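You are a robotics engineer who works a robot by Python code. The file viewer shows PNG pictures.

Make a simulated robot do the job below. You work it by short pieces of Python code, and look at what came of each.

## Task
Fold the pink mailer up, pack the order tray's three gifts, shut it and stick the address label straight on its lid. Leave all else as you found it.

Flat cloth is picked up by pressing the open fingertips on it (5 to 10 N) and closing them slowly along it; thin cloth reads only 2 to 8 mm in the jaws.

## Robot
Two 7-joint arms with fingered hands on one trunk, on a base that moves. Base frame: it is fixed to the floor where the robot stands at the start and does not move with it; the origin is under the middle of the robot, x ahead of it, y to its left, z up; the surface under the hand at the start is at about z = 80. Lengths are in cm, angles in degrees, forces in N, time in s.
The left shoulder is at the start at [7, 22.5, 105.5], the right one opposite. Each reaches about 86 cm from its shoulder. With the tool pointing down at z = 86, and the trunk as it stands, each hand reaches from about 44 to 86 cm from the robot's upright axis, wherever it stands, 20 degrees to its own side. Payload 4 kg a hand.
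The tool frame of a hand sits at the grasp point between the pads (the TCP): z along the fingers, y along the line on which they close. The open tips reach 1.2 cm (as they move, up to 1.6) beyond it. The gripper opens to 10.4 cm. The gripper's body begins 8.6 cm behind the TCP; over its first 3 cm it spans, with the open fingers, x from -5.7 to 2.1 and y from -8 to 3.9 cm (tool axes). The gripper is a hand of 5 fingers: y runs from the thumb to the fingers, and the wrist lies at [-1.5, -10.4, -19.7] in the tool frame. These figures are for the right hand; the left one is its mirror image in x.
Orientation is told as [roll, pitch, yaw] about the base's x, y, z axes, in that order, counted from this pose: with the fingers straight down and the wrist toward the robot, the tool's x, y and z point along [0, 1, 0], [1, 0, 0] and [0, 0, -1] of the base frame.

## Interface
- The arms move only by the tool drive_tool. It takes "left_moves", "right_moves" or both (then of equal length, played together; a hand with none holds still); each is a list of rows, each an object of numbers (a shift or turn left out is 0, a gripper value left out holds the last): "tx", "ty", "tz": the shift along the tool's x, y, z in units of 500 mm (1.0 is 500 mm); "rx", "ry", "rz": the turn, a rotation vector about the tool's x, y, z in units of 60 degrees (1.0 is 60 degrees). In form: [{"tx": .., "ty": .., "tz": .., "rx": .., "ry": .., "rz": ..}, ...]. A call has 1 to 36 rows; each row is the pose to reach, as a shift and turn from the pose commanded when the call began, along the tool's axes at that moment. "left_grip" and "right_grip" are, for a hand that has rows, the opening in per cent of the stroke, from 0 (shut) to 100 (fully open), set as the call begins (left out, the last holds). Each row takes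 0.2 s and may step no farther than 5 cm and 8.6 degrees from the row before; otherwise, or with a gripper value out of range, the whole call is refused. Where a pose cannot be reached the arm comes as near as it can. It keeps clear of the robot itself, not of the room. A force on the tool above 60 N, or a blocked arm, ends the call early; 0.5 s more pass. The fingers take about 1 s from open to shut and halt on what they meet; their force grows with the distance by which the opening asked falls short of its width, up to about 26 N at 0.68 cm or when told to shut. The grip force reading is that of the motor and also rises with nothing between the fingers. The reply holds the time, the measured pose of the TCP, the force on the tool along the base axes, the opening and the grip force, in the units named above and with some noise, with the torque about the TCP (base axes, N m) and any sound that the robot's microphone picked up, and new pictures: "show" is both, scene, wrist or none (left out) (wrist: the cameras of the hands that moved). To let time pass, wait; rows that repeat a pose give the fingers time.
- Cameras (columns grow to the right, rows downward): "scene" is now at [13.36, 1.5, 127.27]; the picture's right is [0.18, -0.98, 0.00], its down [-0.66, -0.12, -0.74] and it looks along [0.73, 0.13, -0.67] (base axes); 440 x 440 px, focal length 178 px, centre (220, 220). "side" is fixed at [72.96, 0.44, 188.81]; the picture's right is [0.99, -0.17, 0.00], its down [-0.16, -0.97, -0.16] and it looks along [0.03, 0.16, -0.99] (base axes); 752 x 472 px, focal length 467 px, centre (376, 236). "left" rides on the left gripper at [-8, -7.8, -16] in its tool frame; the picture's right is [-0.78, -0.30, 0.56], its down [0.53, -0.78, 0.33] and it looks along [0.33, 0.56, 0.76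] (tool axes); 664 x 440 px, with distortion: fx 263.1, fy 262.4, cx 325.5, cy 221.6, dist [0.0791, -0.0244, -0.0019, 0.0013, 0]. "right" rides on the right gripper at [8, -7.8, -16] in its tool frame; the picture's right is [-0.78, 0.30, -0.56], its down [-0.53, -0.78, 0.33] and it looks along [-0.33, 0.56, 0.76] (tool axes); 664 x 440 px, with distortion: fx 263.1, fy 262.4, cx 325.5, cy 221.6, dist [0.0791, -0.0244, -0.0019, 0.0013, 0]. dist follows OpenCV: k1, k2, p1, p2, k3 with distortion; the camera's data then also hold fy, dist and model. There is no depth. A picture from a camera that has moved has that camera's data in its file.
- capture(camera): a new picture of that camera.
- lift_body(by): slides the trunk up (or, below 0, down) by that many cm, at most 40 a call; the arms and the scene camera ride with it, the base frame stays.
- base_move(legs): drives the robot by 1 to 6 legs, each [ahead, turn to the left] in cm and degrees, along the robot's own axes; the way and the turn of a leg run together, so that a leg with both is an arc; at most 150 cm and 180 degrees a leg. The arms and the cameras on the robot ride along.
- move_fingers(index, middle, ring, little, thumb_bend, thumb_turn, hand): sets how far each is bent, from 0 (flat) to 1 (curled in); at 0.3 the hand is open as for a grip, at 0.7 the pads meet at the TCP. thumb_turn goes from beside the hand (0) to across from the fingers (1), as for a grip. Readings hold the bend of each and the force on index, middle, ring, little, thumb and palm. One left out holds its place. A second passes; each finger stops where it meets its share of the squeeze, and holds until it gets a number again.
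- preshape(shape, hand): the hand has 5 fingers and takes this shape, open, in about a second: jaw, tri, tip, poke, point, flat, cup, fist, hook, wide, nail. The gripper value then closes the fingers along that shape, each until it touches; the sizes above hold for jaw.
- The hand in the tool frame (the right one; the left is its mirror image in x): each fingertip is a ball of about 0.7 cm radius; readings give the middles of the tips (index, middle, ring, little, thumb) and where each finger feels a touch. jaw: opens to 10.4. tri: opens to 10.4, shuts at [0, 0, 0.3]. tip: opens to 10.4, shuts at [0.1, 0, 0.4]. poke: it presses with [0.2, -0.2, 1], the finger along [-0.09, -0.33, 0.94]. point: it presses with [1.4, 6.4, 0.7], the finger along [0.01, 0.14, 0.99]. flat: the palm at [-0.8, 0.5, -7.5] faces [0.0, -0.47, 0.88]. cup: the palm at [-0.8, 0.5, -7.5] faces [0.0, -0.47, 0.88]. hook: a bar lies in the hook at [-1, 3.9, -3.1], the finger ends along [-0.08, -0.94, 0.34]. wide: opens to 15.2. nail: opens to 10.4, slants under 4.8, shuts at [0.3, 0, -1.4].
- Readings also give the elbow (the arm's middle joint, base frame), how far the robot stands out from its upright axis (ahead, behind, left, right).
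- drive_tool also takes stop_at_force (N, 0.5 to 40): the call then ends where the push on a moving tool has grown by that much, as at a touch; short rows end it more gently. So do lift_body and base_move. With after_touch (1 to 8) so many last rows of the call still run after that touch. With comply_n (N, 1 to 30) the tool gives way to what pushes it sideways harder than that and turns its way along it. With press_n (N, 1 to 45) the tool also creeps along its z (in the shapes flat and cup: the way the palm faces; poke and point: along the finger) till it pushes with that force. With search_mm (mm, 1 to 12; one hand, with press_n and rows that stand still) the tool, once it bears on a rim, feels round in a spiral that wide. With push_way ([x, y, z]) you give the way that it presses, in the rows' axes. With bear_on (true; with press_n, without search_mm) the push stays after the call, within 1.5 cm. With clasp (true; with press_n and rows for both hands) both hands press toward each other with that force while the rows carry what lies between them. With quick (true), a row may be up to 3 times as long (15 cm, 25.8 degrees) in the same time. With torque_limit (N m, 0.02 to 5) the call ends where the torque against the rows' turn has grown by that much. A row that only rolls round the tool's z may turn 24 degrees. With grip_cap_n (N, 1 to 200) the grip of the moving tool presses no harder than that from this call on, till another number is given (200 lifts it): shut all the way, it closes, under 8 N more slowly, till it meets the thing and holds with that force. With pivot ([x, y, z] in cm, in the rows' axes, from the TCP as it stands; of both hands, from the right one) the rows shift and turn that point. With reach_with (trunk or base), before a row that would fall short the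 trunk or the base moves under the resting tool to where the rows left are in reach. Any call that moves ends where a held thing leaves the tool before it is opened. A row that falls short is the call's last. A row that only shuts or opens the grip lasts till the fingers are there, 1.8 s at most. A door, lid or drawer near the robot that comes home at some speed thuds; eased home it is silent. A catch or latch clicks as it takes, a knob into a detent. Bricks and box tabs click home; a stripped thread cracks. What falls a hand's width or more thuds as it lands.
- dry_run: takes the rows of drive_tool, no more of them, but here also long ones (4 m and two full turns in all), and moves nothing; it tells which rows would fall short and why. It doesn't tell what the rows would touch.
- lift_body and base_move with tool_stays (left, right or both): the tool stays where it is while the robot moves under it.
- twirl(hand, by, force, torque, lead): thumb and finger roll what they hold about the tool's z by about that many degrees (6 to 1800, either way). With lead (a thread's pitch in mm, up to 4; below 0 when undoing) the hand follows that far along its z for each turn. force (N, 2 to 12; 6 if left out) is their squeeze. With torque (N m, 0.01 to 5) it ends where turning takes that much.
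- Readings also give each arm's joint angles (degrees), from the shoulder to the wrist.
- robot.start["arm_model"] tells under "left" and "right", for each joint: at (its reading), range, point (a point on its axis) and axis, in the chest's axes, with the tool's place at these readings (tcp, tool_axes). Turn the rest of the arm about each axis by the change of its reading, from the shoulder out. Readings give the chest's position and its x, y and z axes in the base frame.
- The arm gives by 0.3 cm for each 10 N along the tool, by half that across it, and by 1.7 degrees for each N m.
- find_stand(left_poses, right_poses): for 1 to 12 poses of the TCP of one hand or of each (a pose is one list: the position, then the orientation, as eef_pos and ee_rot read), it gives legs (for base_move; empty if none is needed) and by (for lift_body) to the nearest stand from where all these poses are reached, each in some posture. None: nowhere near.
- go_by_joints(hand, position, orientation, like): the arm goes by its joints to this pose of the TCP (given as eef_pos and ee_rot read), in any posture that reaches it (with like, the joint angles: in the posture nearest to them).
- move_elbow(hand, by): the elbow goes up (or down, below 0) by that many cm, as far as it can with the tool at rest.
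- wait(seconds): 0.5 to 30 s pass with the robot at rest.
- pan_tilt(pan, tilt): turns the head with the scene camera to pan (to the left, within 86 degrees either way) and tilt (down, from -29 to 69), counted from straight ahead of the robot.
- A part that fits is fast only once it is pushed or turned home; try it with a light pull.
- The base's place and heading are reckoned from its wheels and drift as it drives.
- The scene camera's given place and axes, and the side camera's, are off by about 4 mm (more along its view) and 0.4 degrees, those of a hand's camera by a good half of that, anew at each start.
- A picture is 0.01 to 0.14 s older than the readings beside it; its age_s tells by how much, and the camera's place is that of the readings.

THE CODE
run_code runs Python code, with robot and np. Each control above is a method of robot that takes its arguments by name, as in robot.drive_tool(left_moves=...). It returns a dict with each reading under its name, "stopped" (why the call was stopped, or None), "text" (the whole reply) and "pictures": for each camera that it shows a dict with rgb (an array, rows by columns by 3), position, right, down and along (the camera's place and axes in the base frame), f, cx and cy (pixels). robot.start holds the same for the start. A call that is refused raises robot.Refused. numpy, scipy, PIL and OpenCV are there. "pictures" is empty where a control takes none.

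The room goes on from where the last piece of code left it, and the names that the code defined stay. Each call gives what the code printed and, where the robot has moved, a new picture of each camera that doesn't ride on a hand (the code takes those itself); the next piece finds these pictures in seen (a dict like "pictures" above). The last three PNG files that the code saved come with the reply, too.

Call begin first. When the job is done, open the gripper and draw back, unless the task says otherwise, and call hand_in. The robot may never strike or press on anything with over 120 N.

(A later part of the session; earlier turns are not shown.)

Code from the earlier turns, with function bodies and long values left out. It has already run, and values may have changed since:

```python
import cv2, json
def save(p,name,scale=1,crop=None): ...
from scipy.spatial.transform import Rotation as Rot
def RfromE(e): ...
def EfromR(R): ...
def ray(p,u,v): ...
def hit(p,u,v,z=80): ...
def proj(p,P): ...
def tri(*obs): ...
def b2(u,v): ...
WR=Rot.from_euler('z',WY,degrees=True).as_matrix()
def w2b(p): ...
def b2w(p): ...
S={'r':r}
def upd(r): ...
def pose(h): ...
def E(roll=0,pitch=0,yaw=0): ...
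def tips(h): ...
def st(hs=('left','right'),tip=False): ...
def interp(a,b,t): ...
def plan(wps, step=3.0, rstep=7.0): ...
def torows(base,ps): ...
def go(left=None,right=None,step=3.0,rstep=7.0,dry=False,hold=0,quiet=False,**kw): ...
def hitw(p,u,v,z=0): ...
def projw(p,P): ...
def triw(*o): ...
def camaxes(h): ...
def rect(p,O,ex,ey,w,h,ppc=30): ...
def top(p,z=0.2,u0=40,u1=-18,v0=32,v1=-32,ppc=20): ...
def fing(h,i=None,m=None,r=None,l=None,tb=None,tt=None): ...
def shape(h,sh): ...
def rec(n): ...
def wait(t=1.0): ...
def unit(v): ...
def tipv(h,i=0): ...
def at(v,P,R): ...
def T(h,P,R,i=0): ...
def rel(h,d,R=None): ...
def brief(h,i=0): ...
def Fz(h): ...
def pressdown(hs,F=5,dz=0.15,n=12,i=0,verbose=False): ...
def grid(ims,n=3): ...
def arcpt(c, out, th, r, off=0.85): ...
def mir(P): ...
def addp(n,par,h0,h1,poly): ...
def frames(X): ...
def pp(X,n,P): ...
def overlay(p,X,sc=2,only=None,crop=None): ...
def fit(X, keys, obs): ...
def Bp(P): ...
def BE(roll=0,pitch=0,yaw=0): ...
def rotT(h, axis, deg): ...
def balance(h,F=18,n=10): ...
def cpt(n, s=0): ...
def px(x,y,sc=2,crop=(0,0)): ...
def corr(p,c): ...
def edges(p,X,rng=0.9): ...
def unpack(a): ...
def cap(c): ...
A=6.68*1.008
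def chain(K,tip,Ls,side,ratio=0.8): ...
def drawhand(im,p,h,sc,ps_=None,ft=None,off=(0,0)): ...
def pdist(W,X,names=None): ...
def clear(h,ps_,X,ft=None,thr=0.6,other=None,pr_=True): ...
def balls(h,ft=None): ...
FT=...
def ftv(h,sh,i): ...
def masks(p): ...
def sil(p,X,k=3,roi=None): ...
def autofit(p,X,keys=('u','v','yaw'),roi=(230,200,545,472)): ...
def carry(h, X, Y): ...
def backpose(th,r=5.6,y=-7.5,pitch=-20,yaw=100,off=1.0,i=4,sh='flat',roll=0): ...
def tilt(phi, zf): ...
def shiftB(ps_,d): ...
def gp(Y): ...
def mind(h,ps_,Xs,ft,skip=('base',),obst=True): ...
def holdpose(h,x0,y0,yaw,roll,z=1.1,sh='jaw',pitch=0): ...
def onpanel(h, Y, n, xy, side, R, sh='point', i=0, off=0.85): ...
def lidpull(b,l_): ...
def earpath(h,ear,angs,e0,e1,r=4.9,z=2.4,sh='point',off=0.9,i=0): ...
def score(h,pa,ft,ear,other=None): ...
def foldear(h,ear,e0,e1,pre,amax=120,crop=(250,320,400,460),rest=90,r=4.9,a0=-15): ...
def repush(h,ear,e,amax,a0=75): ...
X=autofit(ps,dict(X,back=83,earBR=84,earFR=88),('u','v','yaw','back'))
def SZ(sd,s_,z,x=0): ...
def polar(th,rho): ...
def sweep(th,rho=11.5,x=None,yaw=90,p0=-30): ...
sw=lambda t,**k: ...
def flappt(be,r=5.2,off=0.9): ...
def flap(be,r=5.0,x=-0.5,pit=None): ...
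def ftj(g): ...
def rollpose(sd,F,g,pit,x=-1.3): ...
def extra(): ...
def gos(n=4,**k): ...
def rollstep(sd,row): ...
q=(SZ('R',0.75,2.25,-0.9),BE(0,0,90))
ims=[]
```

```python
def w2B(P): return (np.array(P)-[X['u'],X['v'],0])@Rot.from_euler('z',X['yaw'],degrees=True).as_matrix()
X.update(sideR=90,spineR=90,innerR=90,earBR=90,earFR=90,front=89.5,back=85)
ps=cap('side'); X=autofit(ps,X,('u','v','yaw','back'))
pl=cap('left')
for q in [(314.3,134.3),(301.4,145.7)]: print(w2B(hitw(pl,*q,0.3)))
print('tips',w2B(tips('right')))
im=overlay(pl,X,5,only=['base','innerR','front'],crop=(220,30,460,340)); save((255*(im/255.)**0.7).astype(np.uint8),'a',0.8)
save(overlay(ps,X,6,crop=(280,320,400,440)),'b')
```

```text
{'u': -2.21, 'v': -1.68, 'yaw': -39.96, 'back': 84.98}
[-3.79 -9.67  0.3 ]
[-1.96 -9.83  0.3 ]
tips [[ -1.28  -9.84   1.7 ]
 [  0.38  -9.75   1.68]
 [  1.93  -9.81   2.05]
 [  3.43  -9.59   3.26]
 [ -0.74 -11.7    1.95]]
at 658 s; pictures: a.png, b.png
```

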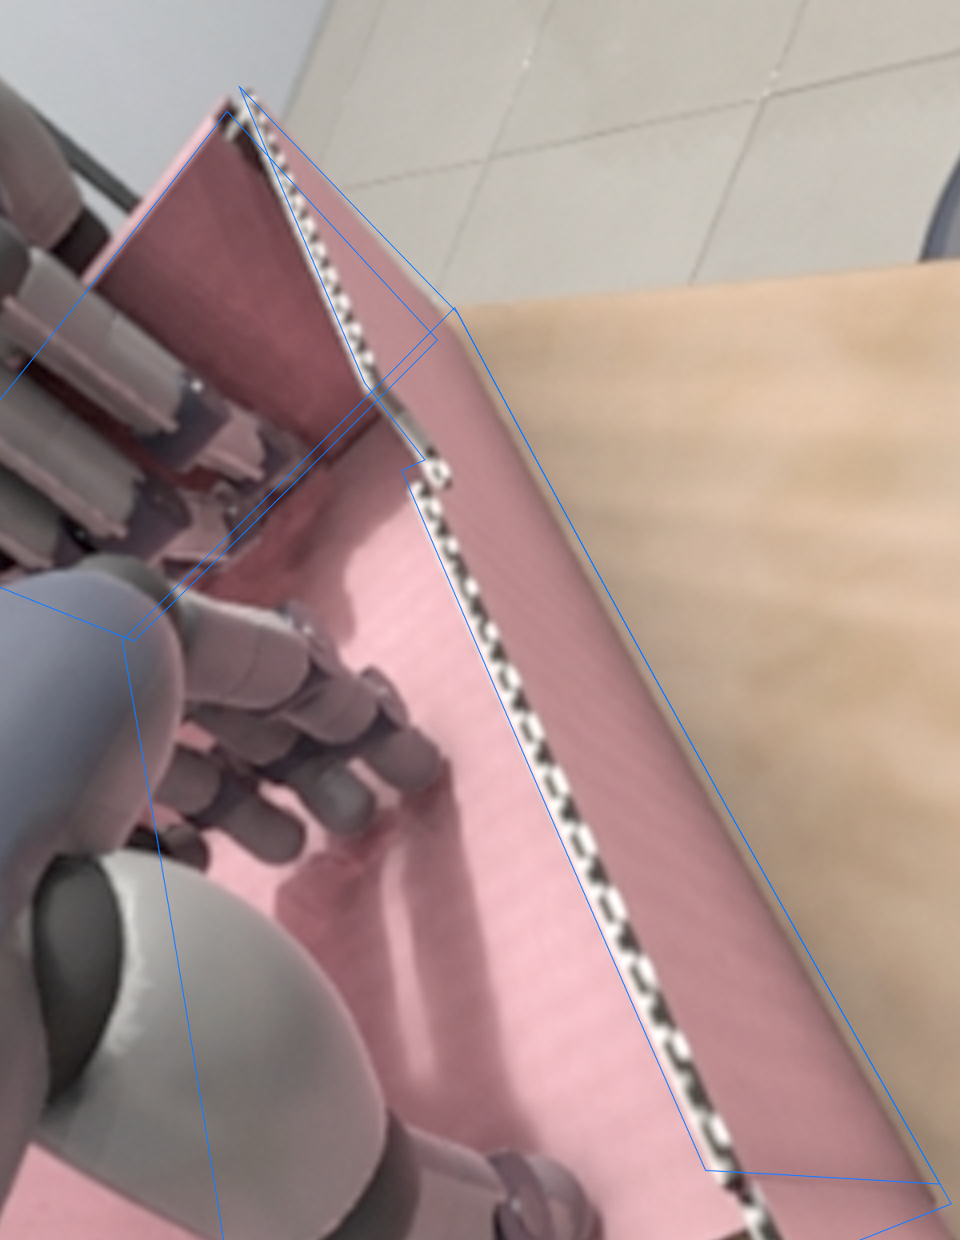

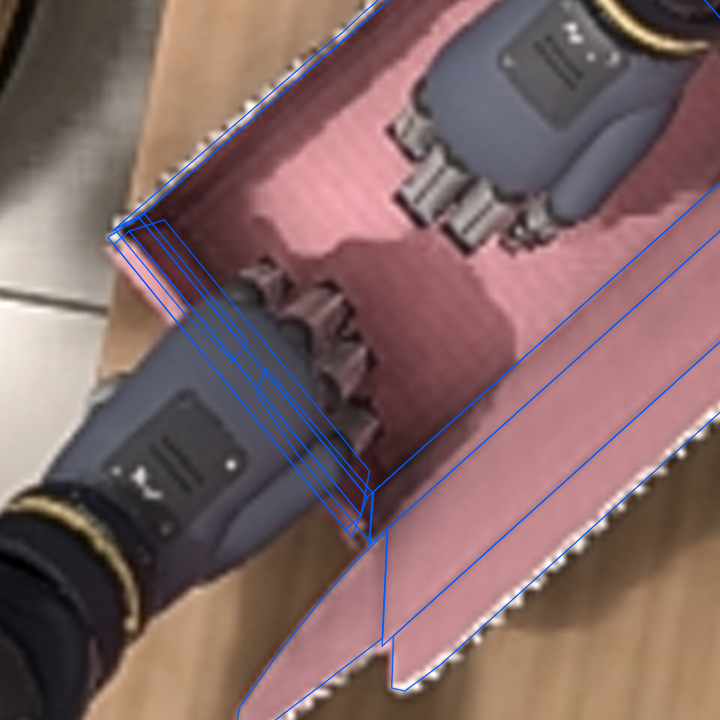

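```python
print(gos(right=shiftB(pose('right'),[0,0.2,0]),hold=2))
ims=[cv2.resize(cap('left')['rgb'][30:230,220:370],None,fx=3.5,fy=3.5,interpolation=cv2.INTER_CUBIC)]
for g in (16,30):
    ex=gos(right=(None,None),right_grip=g,hold=5); print('w',S['r']['right_gripper_width'],'gf',S['r']['right_grasp_force'],ex); brief('right',1)
    ims.append(cv2.resize(cap('left')['rgb'][30:230,220:370],None,fx=3.5,fy=3.5,interpolation=cv2.INTER_CUBIC))
save((255*(np.hstack(ims)/255.)**0.7).astype(np.uint8),'a')
```

```text
[]
w 1.67 gf 0.1 ['heard: click, click']
right tcp [-9.65 -9.64  2.25] tip [-7.89 -9.26  1.88] bend [0.65, 0.65, 0.65, 0.65, 0.63, 1.0] ff [1.4, 0.4, 0.1, 0.0, 0.0, 0.0] F [ 1.   0.7 -0.3] 
w 3.26 gf 0.1 []
right tcp [-9.78 -9.76  2.16] tip [-7.48 -8.65  1.76] bend [0.58, 0.58, 0.59, 0.58, 0.58, 1.0] ff [0.0, 0.0, 0.1, 0.0, 0.0, 0.0] F [-0.2 -0.9  0.2]
at 663 s; pictures: scene, side, a.png
```

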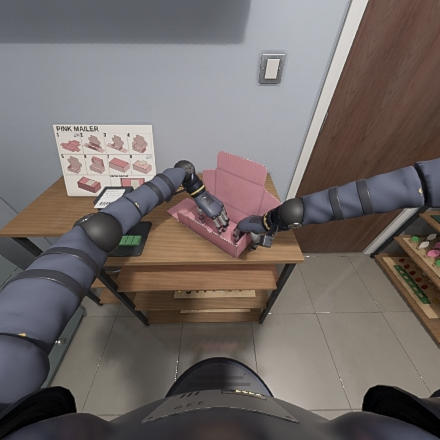

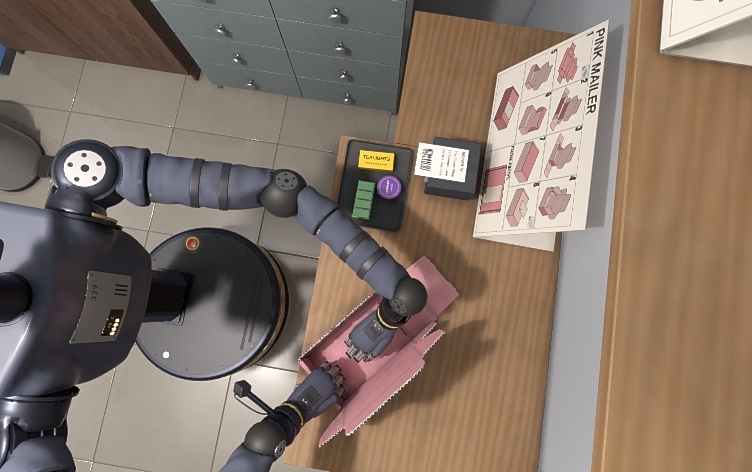

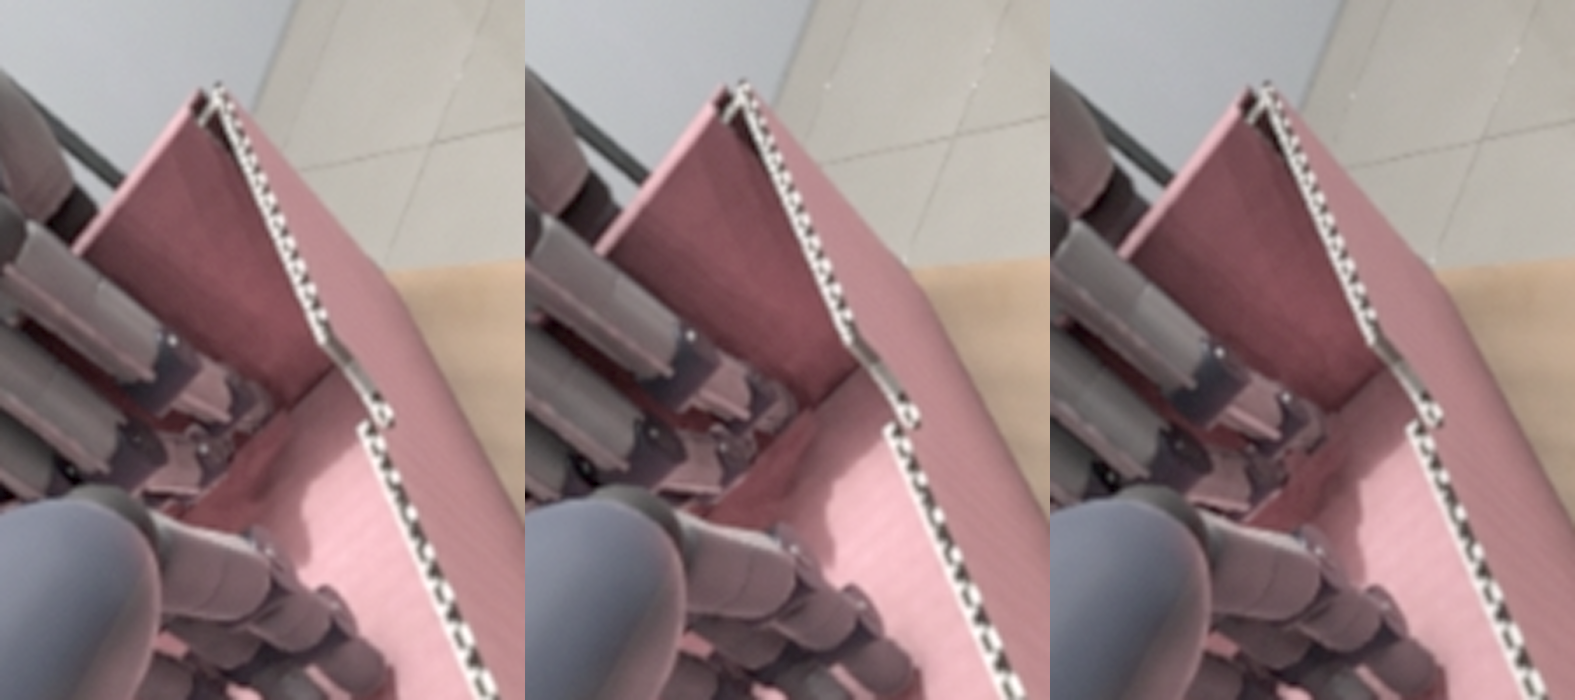

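```python
go(right=(None,None),right_grip=40,hold=2,quiet=True)
p,R=pose('right'); path=[(p+[0,0,9],R),shiftB((p+[0,0,12],R),[-3,-10,0]),shiftB((p+[0,0,16],BE(0,-10,80)),[-4,-24,0])]
for a_,b_ in zip([pose('right')]+path[:-1],path):
    for t in (0.33,0.66,1): clear('right',interp(a_,b_,t),X,ftj(40))
d=go(right=path,dry=True)
if 'every row' in d['text']:
    go(right=path[:1],step=0.8); go(right=path[1:],step=1.5)
    save(overlay(cap('side'),X,6,crop=(280,320,400,440)),'b'); pl=cap('left'); save((255*(pl['rgb'][0:260,150:420]/255.)**0.7).astype(np.uint8),'a',4)
```

```text
clear
clear
clear
clear
clear
clear
clear
clear
clear
right hand would fall short: row 10, 11, 12 (row 10: joint 4 at its end (1 is at the shoulder); short by 1.0 cm and 1.0 degrees; the last pose is in reach with the trunk moved by -10.0 cm; with reach_with the robot looks for a place from which the rows are in reach)
right fingertips at the last pose, as now bent (base frame): [[37.3, -19.9, 98.3], [37.9, -21.5, 98.3], [38.5, -23.1, 98.6], [39.0, -24.4, 99.9], [32.3, -22.5, 97.4]]
at 664 s; pictures: scene, side
```

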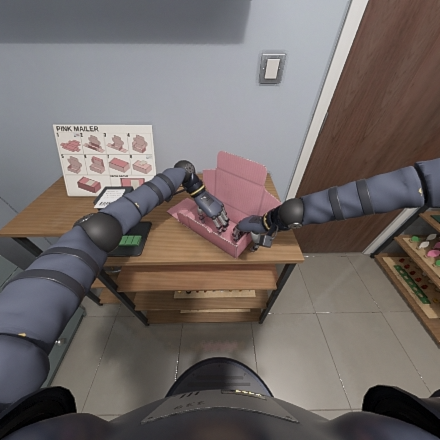

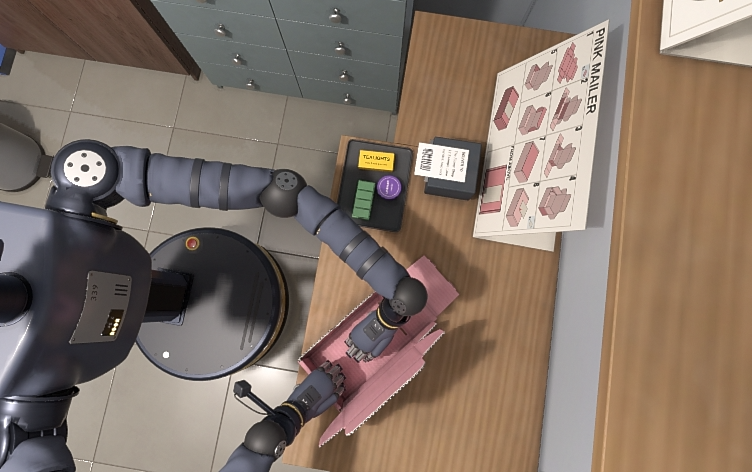

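```python
path=[(p+[0,0,9],R),shiftB((p+[0,0,11],R),[-2,-10,0]),(np.array([-12,-34,16.]),E(0,-5,45)),(np.array([-2,-48,22.]),E(0,-5,25))]
for a_,b_ in zip([pose('right')]+path[:-1],path):
    print([clear('right',interp(a_,b_,t),X,ftj(40),thr=1.5,pr_=False) for t in (0.33,0.66,1)])
d=go(right=path,dry=True)
if 'every row' in d['text']:
    go(right=path[:1],step=0.8,quiet=True); go(right=path[1:],step=1.5)
    save(overlay(cap('side'),X,6,crop=(280,320,400,440)),'b'); pl=cap('left'); save((255*(pl['rgb'][0:260,150:420]/255.)**0.7).astype(np.uint8),'a',4)
```

```text
['earFR:idx3+1.4  spineR:lit3+1.4  innerR:idx3+1.0,mid3+1.1,ring3+1.2,lit3+1.2', 'spineR:idx3+1.0,mid3+1.1,ring3+1.3  innerR:idx3+1.0,mid3+1.1,ring3+1.3', '']
['', '', '']
['', '', '']
['', '', '']
every row is in reach
right fingertips at the last pose, as now bent (base frame): [[55.4, -50.2, 101.9], [55.6, -51.9, 101.9], [55.7, -53.5, 102.2], [56.0, -54.9, 103.5], [49.8, -51.4, 101.5]]
  > right joints allow a turn about the tool's z of: [170.0, -60.0]
right p [ -1.91 -47.98  22.16] e [-0.2 -5.  25.2] F [-0.2 -0.2  0.3] w 4.25 gf 0.0 ff [0.0, 0.0, 0.0, 0.0, 0.0, 0.0] q [-40, 112, 40, 77, 127, -54, -31] elb [-43. -53.  39.]
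at 674 s; pictures: scene, side, b.png, a.png
```

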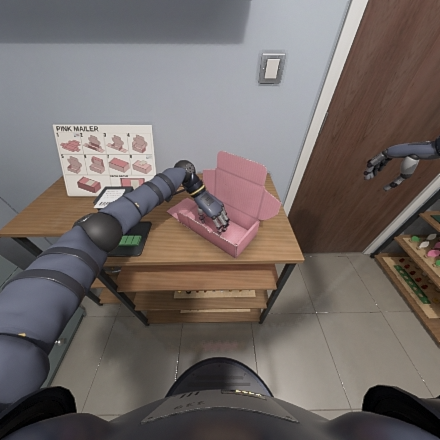

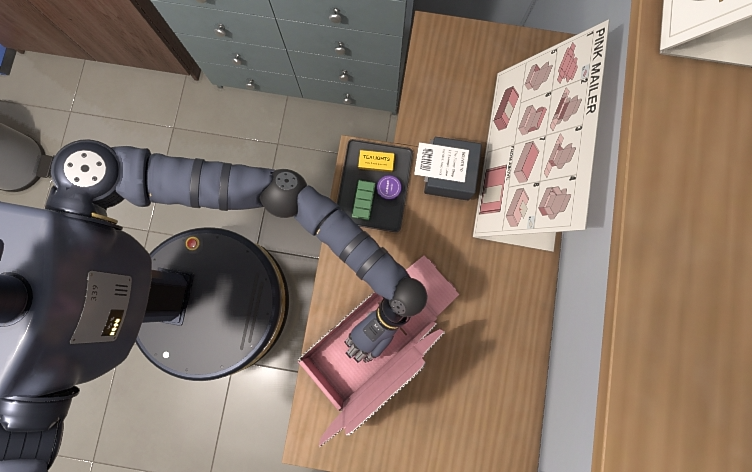

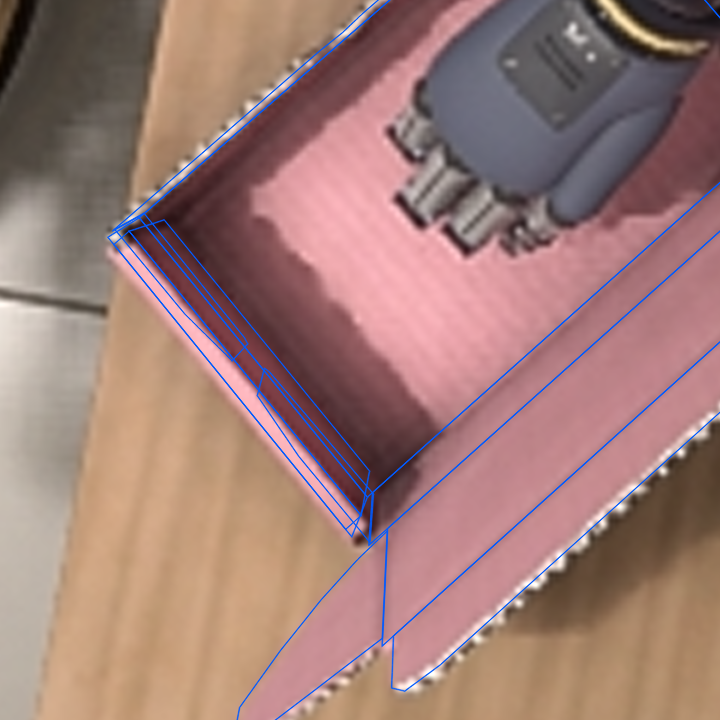

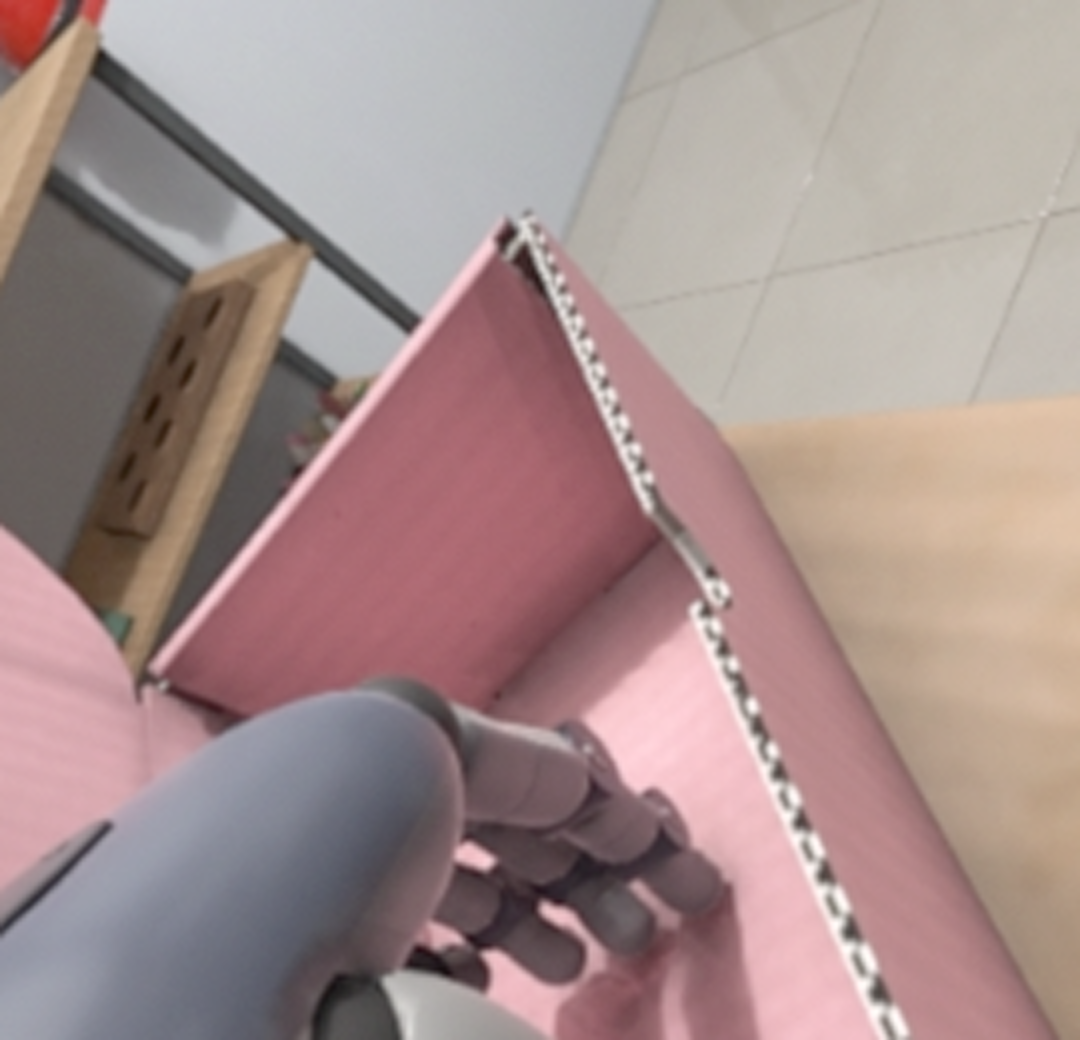

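```python
def byjoints(h,q,like):
    r=upd(robot.go_by_joints(hand=h,position=w2b(q[0]).tolist(),orientation=EfromR(WR@q[1]).tolist(),like=like)); st(h); return r
byjoints('right',(np.array([-2,-46,22.]),E(0,-5,25)),[80,55,-70,80,90,-60,-10])
p,R=pose('left'); path=[(p+[0,0,10],R),shiftB((p+[0,0,13],R),[-8,2,0]),(np.array([-12,22,18.]),E(0,0,-45))]
for a_,b_ in zip([pose('left')]+path[:-1],path):
    print([clear('left',interp(a_,b_,t),X,ftj(70),thr=1.0,pr_=False) for t in (0.33,0.66,1)])
d=go(left=path,dry=True)
if 'every row' in d['text']:
    go(left=path[:1],step=0.8,quiet=True); go(left=path[1:],step=1.5)
ps=cap('side'); X=autofit(ps,X,('u','v','yaw','back')); save(overlay(ps,X,4,crop=(270,240,480,472)),'b')
```

```text
right p [ -2.04 -46.02  22.12] e [-0.1 -5.1 25.1] F [ 0.5 -0.3 -0.4] w 4.25 gf 0.0 ff [0.1, 0.0, 0.0, 0.0, 0.0, 0.1] q [77, 71, -53, 81, 95, -73, -18] elb [-41. -54.  29.]
['', '', '']
['', '', '']
['', '', '']
every row is in reach
left fingertips at the last pose, as now bent (base frame): [[66.6, 14.0, 96.9], [68.1, 14.7, 96.9], [69.6, 15.4, 97.3], [70.9, 16.1, 98.6], [63.2, 22.1, 97.0]]
  > left joints allow a turn about the tool's z of: [180.0, -170.0]
left p [-12.01  21.83  18.01] e [  0.   -0.3 -44.9] F [ 0.   0.  -0.1] w 7.39 gf 0.1 ff [0.1, 0.1, 0.1, 0.1, 0.0, 0.0] q [75, 68, -58, 120, 90, -71, 7] elb [-38.  52.  28.]
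{'u': -2.18, 'v': -1.76, 'yaw': -39.85, 'back': 84.87}
at 686 s; pictures: scene, side, b.png
```

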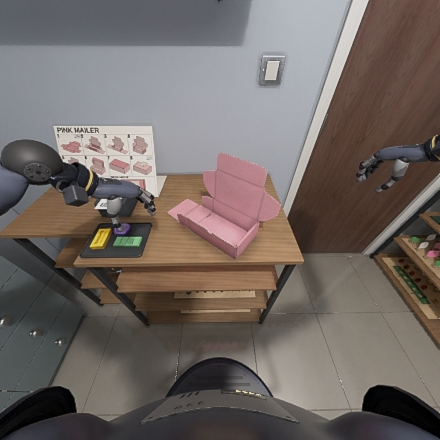

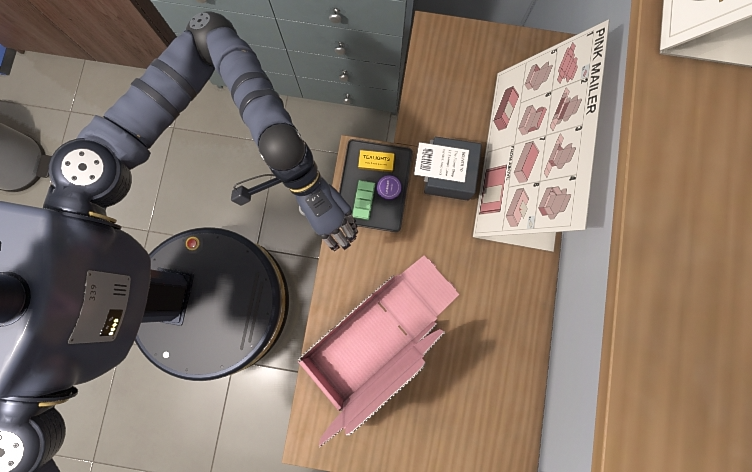

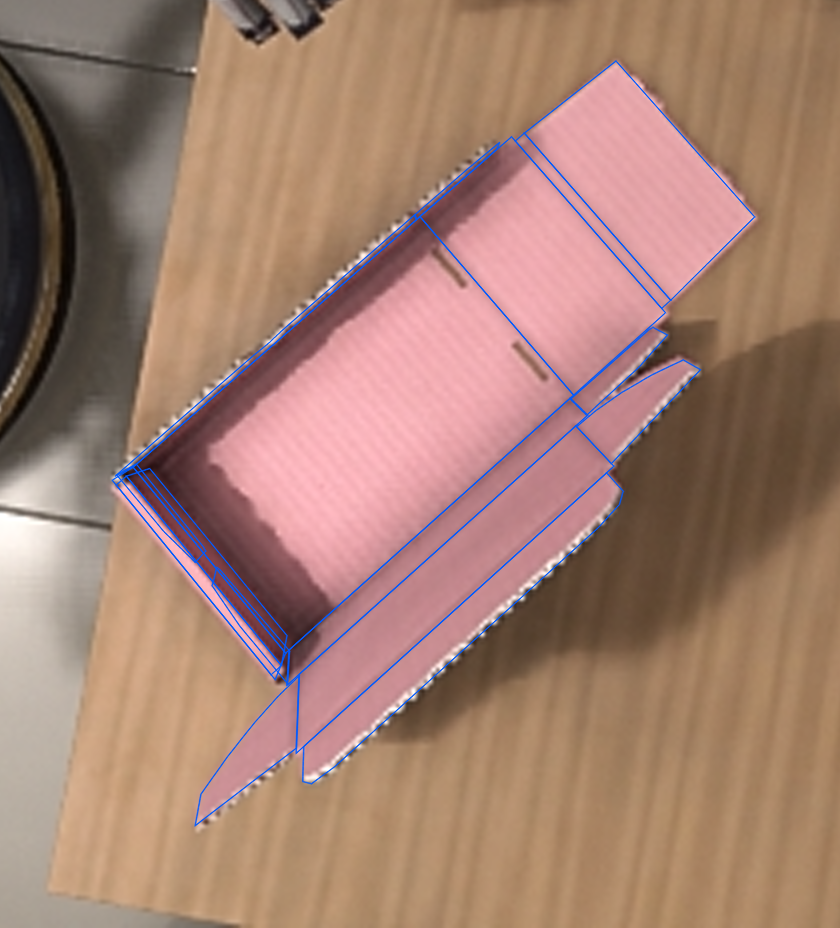

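```python
G=(SZ('R',0.3,4.2,-1.2),BE(0,0,90)); pre=[(np.array([-12,-28,18.]),E(0,-3,45)),(G[0]+[0,0,9],G[1])]
go(right=pre,right_grip=45,step=2,quiet=True); clear('right',G,X,ftj(45))
go(right=G,step=1,hold=1,quiet=True); print(gos(right=(None,None),right_grip=0,grip_cap_n=18,hold=6)); st('right')
ps=cap('side'); X=autofit(ps,X,('u','v','yaw'))
Ys=[dict(X,u=u_,v=v_,yaw=y_) for u_,v_,y_ in ((-1,-3.5,-25),(-1,-4.5,-5),(-1.5,-4.5,15),(-2.3,-4.2,30),(-2.3,-4,40))]
path=[carry('right',X,Y) for Y in Ys]; d=go(right=path,dry=True)
if 'every row' in d['text']:
    print(gos(right=path[:3],step=0.8,rstep=2.5,hold=1)); ps=cap('side'); X=autofit(ps,Ys[2],('u','v','yaw'),roi=(230,200,545,472)); st('right')
    save(overlay(ps,X,4,crop=(250,220,480,472)),'b')
```

```text
clear
[]
  > right joints allow a turn about the tool's z of: [140.0, -190.0]
right p [-9.91 -9.21  4.08] e [ 0.2 -0.1 50.3] F [-0.3  0.3  0.2] w 0.43 gf 18.3 ff [9.5, 5.2, 0.4, 0.0, 15.2, 0.0] q [63, 45, -70, 114, 64, -62, 15] elb [-31. -45.  20.]
{'u': -1.29, 'v': -3.27, 'yaw': -46.0}
right hand would fall short: row 14 (row 14: joint 4 at its end (1 is at the shoulder); short by 0.5 cm and 2.0 degrees; no clear posture reaches the last pose from here; it does with the base 10.0 cm ahead and 0.0 to the left; it does with the tool turned by [-4.0, -14.0, 0.0] degrees about the base axes; with reach_with the robot looks for a place from which the rows are in reach)
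right fingertips at the last pose, as now bent (base frame): [[67.8, -19.1, 84.0], [69.1, -18.4, 84.0], [70.6, -17.8, 84.5], [71.9, -17.0, 85.6], [69.0, -20.7, 84.2]]
at 696 s; pictures: scene, side
```

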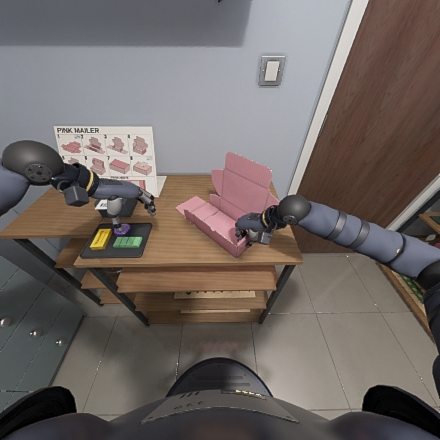

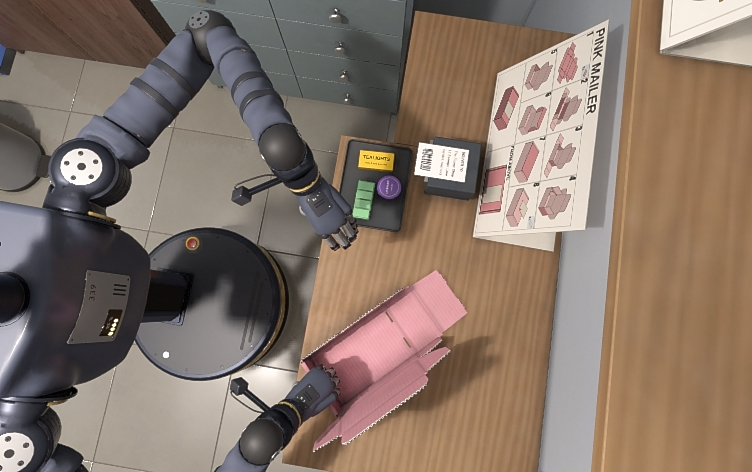

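```python
Ys=[dict(X,u=u_,v=v_,yaw=y_) for u_,v_,y_ in ((-1,-3.8,-25),(-1.5,-4.3,-5),(-3,-4.3,15),(-4.8,-4,30))]
path=[carry('right',X,Y) for Y in Ys]; d=go(right=path,dry=True)
if 'every row' in d['text']:
    print(gos(right=path[:3],step=0.8,rstep=2.5,hold=1)); ps=cap('side'); X=autofit(ps,Ys[2],('u','v','yaw')); st('right')
    q=carry('right',X,Ys[3]); d=go(right=q,dry=True)
    if 'every row' in d['text']:
        print(gos(right=q,step=0.8,rstep=2.5,hold=1)); ps=cap('side'); X=autofit(ps,Ys[3],('u','v','yaw','back')); st('right')
    save(overlay(ps,X,4,crop=(250,220,480,472)),'b')
```

```text
every row is in reach
right fingertips at the last pose, as now bent (base frame): [[63.7, -18.4, 83.9], [65.1, -18.0, 83.9], [66.7, -17.6, 84.4], [68.1, -17.1, 85.5], [64.6, -20.2, 84.1]]
[]
{'u': -2.48, 'v': -3.93, 'yaw': 12.63}
  > right joints allow a turn about the tool's z of: [240.0, -90.0]
right p [ -1.94 -14.54   4.28] e [ -0.   -0.2 111.2] F [-0.5 -0.1 -0.9] w 0.31 gf 18.0 ff [9.7, 4.9, 1.0, 0.0, 15.3, 0.0] q [72, 29, -66, 64, 106, -89, -80] elb [-24. -37.  22.]
every row is in reach
right fingertips at the last pose, as now bent (base frame): [[63.4, -18.7, 83.9], [65.0, -18.4, 83.9], [66.6, -17.9, 84.4], [67.9, -17.2, 85.5], [64.6, -20.4, 84.1]]
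[]
{'u': -5.2, 'v': -4.02, 'yaw': 31.71, 'back': 84.54}
  > right joints allow a turn about the tool's z of: [260.0, -70.0]
right p [ -1.11 -13.99   4.43] e [  0.2  -0.2 128.7] F [ 0.6  0.4 -0.6] w 0.31 gf 18.5 ff [9.6, 5.0, 1.4, 0.0, 16.2, 0.0] q [75, 20, -68, 50, 105, -101, -99] elb [-22. -33.  23.]
at 704 s; pictures: scene, side, b.png
```

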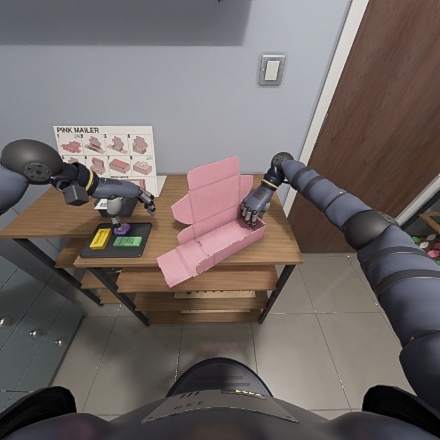

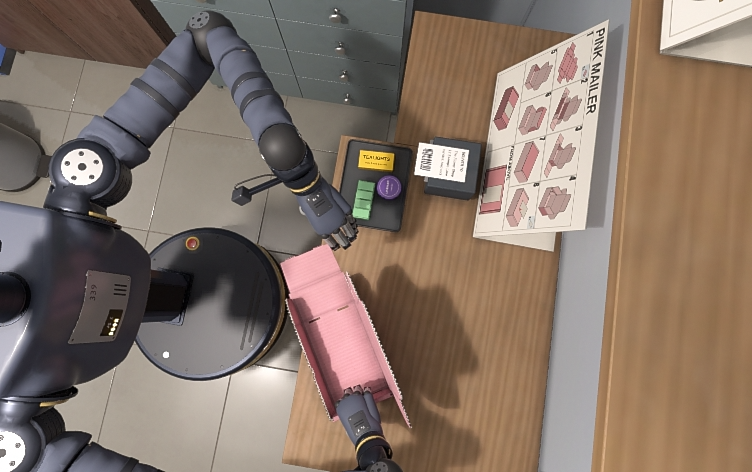

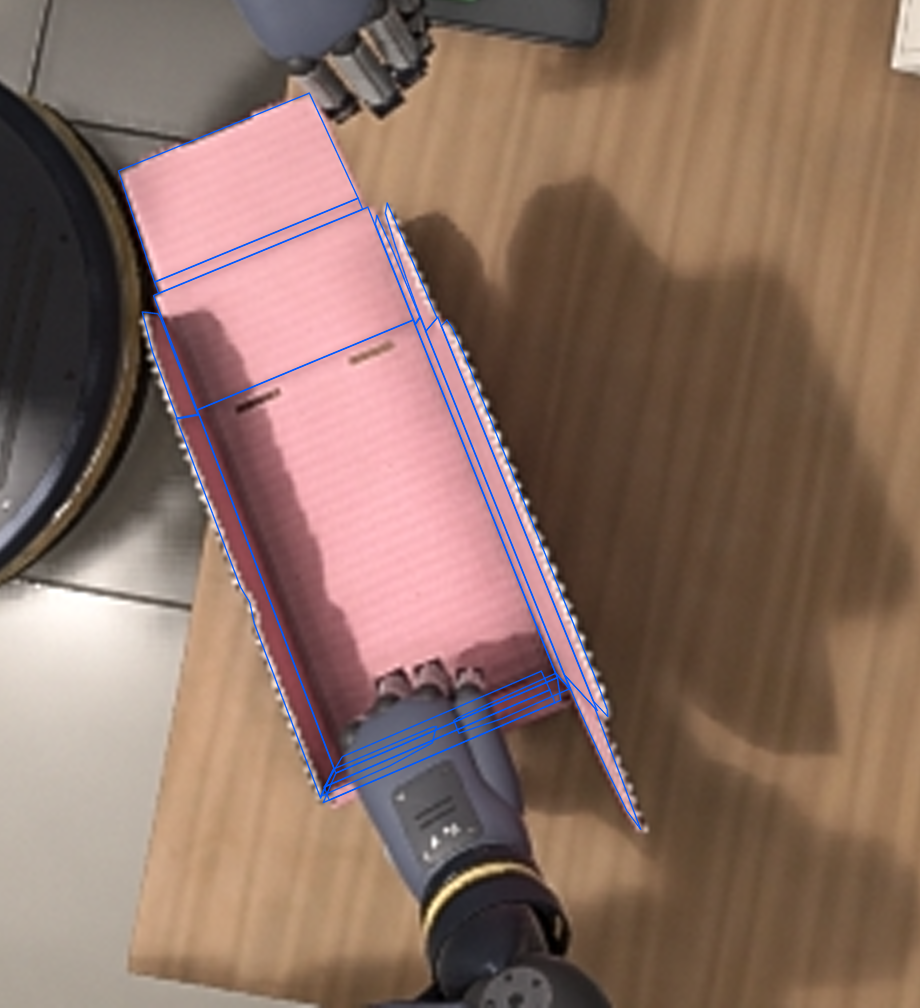

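```python
print(gos(right=(None,None),right_grip=35,hold=4))
go(right=rel('right',[0,0,6]),step=1,quiet=True)
go(right=(None,None),right_grip=70,hold=2,quiet=True)
ps=cap('side'); X=autofit(ps,X,('u','v','yaw','back'))
H=holdpose('right',-1.5,-3.3,88,-3,pitch=-0.5,sh='jaw70'); clear('right',H,X,FT['jaw70'],thr=1.5)
go(right=[(H[0]+[0,0,9],H[1]),(H[0]+[0,0,1.5],H[1]),(H[0]+[0,0,0.4],H[1])],step=1,rstep=4,hold=2,quiet=True)
balance('right',12); st('right')
shape('left','point'); wait(1)
ps=cap('side'); X=autofit(ps,X,('u','v','yaw','back'))
foldear('left','earFL',(0,-15,-88),(0,-15,-88),[[4,13,3],[0,4,0]],amax=127,crop=(270,240,420,380))
```

```text
[]
{'u': -5.21, 'v': -3.98, 'yaw': 32.31, 'back': 84.97}
base:idx3+0.0,th3+0.1,mid3+0.2,ring3+0.7  earFR:th1+1.2,th2+1.3,th3+1.4  sideR:th1+1.4  spineR:th1+0.8,th2+1.1  innerR:th1+0.7,th2+0.9,th3+1.0  table:idx3+0.4,th3+0.4,mid3+0.5,ring3+1.0
right tcp [-4.55 -7.34  1.51] tip [-7.19 -3.9   1.19] bend [0.42, 0.42, 0.42, 0.43, 0.42, 0.99] ff [0.1, 0.0, 0.0, 0.0, 10.5, 0.0] F [-1.   0.9 11.1] 
  > right joints allow a turn about the tool's z of: [230.0, -100.0]
right p [-4.55 -7.34  1.51] e [ -3.3  -0.8 120.5] F [-1.   0.9 11.1] w 7.3 gf 0.0 ff [0.1, 0.0, 0.0, 0.0, 10.5, 0.0] q [68, 24, -68, 69, 104, -85, -83] elb [-24. -35.  20.]
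{'u': -5.23, 'v': -3.99, 'yaw': 32.31, 'back': 84.97}
(0.04, 'earFL:idx1', 0)
every row is in reach
left fingertips at the last pose, as now bent (base frame): [[59.3, -0.7, 82.2], [59.3, 7.8, 86.1], [60.8, 8.6, 86.5], [61.9, 9.1, 86.9], [58.0, 2.9, 84.0]]
left tcp [-18.67  12.09   0.9 ] tip [-16.5    6.36   2.51] bend [0.29, 1.0, 1.0, 1.0, 0.97, 0.87] ff [1.2, 0.0, 0.1, 0.1, 0.0, 0.0] F [-1.4  0.4 -0.4] 
left tcp [-15.16  10.37   0.66] tip [-12.81   4.74   2.3 ] bend [0.29, 1.0, 1.0, 1.0, 0.97, 0.87] ff [0.8, 0.1, 0.0, 0.0, 0.0, 0.0] F [-0.3  1.1  1.4] 
left tcp [-13.84   7.73   0.76] tip [-11.57   1.97   2.42] bend [0.29, 1.0, 1.0, 1.0, 0.97, 0.87] ff [1.2, 0.0, 0.0, 0.0, 0.0, 0.1] F [-0.9  0.7 -0.2]
at 742 s; pictures: scene, side, a.png, b.png
```

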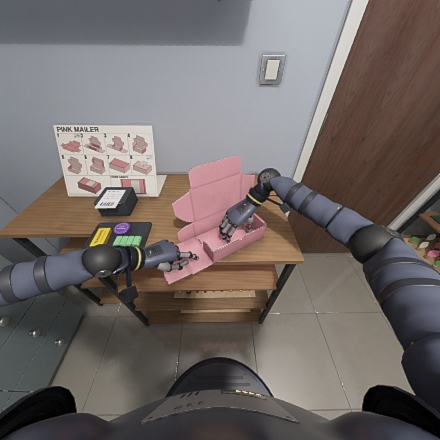

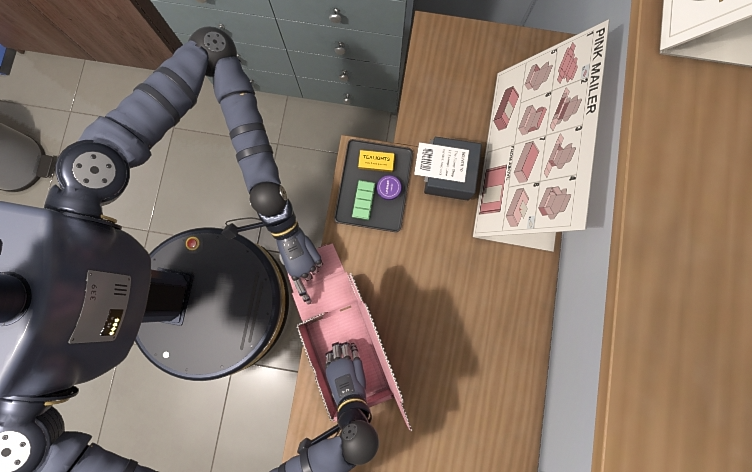

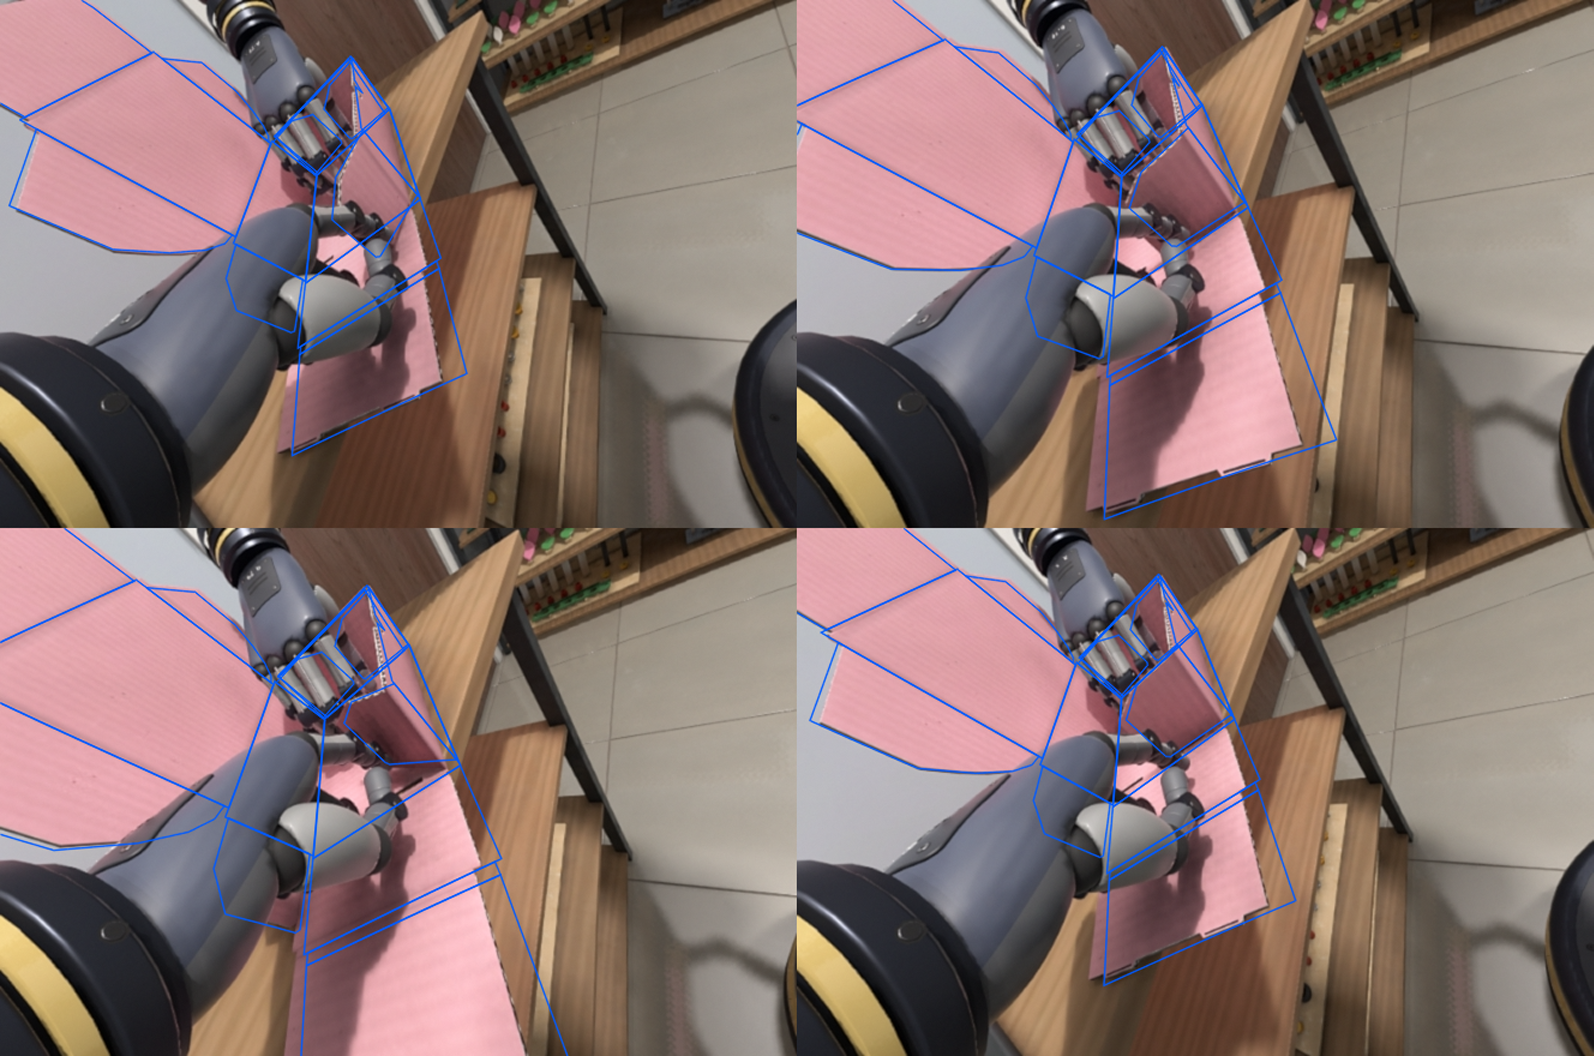

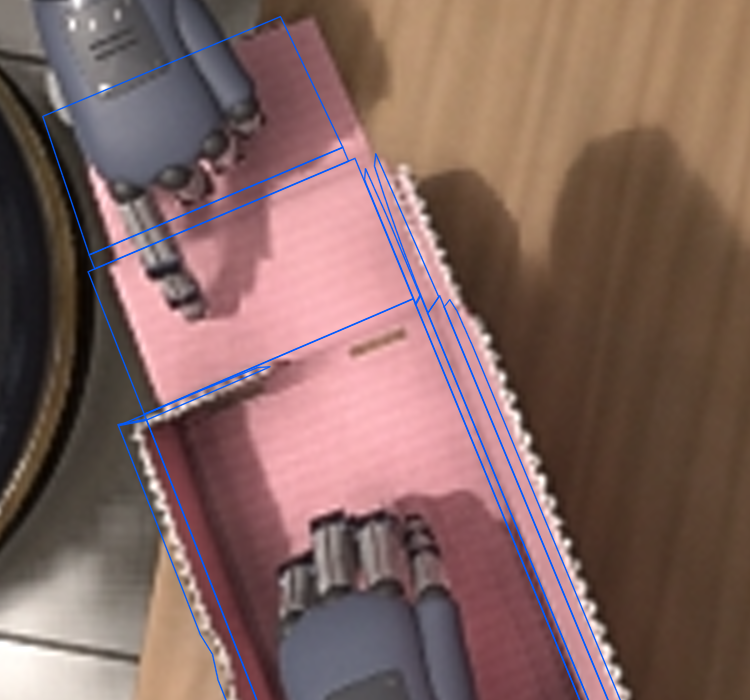

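```python
def balance(h,F=14,n=14):
    for k in range(n):
        ff=S['r'][h+'_finger forces']; a=sum(ff[:4]); b=ff[4]
        if a>0.28*F and b>0.28*F and 0.85*F<a+b<1.4*F: break
        tp=tips(h); span=np.linalg.norm(tp[1]-tp[4])
        dz=np.clip((F-a-b)*0.025,-0.2,0.2); dd=np.clip((b-a)*0.009,-0.1,0.1)
        go(**{h:(pose(h)[0]+[0,0,-dz],rotT(h,[1,0,0],np.degrees(dd/span)))},hold=2,quiet=True)
    brief(h)
balance('right',14)
ps=cap('side'); X=autofit(ps,dict(X,yaw=30),('u','v','yaw','back'))
def earpath(h,ear,angs,e0,e1,r=4.9,z=None,sh='point',off=0.9,i=0):
    sg=1 if ear[-1]=='L' else -1; xs=-1 if ear[3]=='F' else 1; out=[]
    for a in angs:
        t=np.clip(a/120,0,1); e=np.array(e0)*(1-t)+np.array(e1)*t; Y=dict(X,**{ear:a}); zz=np.interp(a,[0,80,130],[2.8,2.6,1.7]) if z is None else z
        out.append((onpanel(h,Y,ear,(xs*(A+zz-0.2),sg*(10.53+r)),-1,BE(*e),sh,i,off),Y))
    return out
foldear('left','earBL',(0,-12,-98),(0,-12,-75),[[-6,8,1],[0,7,1]],amax=129,crop=(270,240,420,380))
```

```text
right tcp [-4.46 -7.37  1.39] tip [-7.19 -3.94  1.  ] bend [0.42, 0.42, 0.42, 0.43, 0.43, 0.99] ff [4.6, 0.1, 0.1, 0.0, 7.2, 0.1] F [ 1.8 -0.  12.2] 
{'u': -4.66, 'v': -4.24, 'yaw': 30.33, 'back': 85.02}
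(0.47, 'earBL:idx1', 0)
every row is in reach
left fingertips at the last pose, as now bent (base frame): [[64.6, -0.3, 81.9], [63.1, 8.0, 86.1], [64.3, 9.0, 86.6], [65.4, 9.7, 86.9], [62.6, 3.0, 83.9]]
left tcp [-10.52  16.6    1.63] tip [-8.55 10.64  3.07] bend [0.28, 1.0, 1.0, 1.0, 0.97, 0.87] ff [0.9, 0.1, 0.0, 0.1, 0.0, 0.0] F [0.2 0.6 0. ] 
left tcp [-11.65  12.23   1.43] tip [-8.71  6.48  2.76] bend [0.28, 1.0, 1.0, 1.0, 0.97, 0.87] ff [0.7, 0.0, 0.1, 0.0, 0.0, 0.0] F [0.2 0.8 0.4] 
left tcp [-9.93  9.4   0.93] tip [-6.52  4.02  2.2 ] bend [0.29, 1.0, 1.0, 1.0, 0.97, 0.87] ff [1.0, 0.0, 0.0, 0.0, 0.0, 0.0] F [-0.9  0.3 -0.2]
at 759 s; pictures: scene, side, a.png, b.png
```

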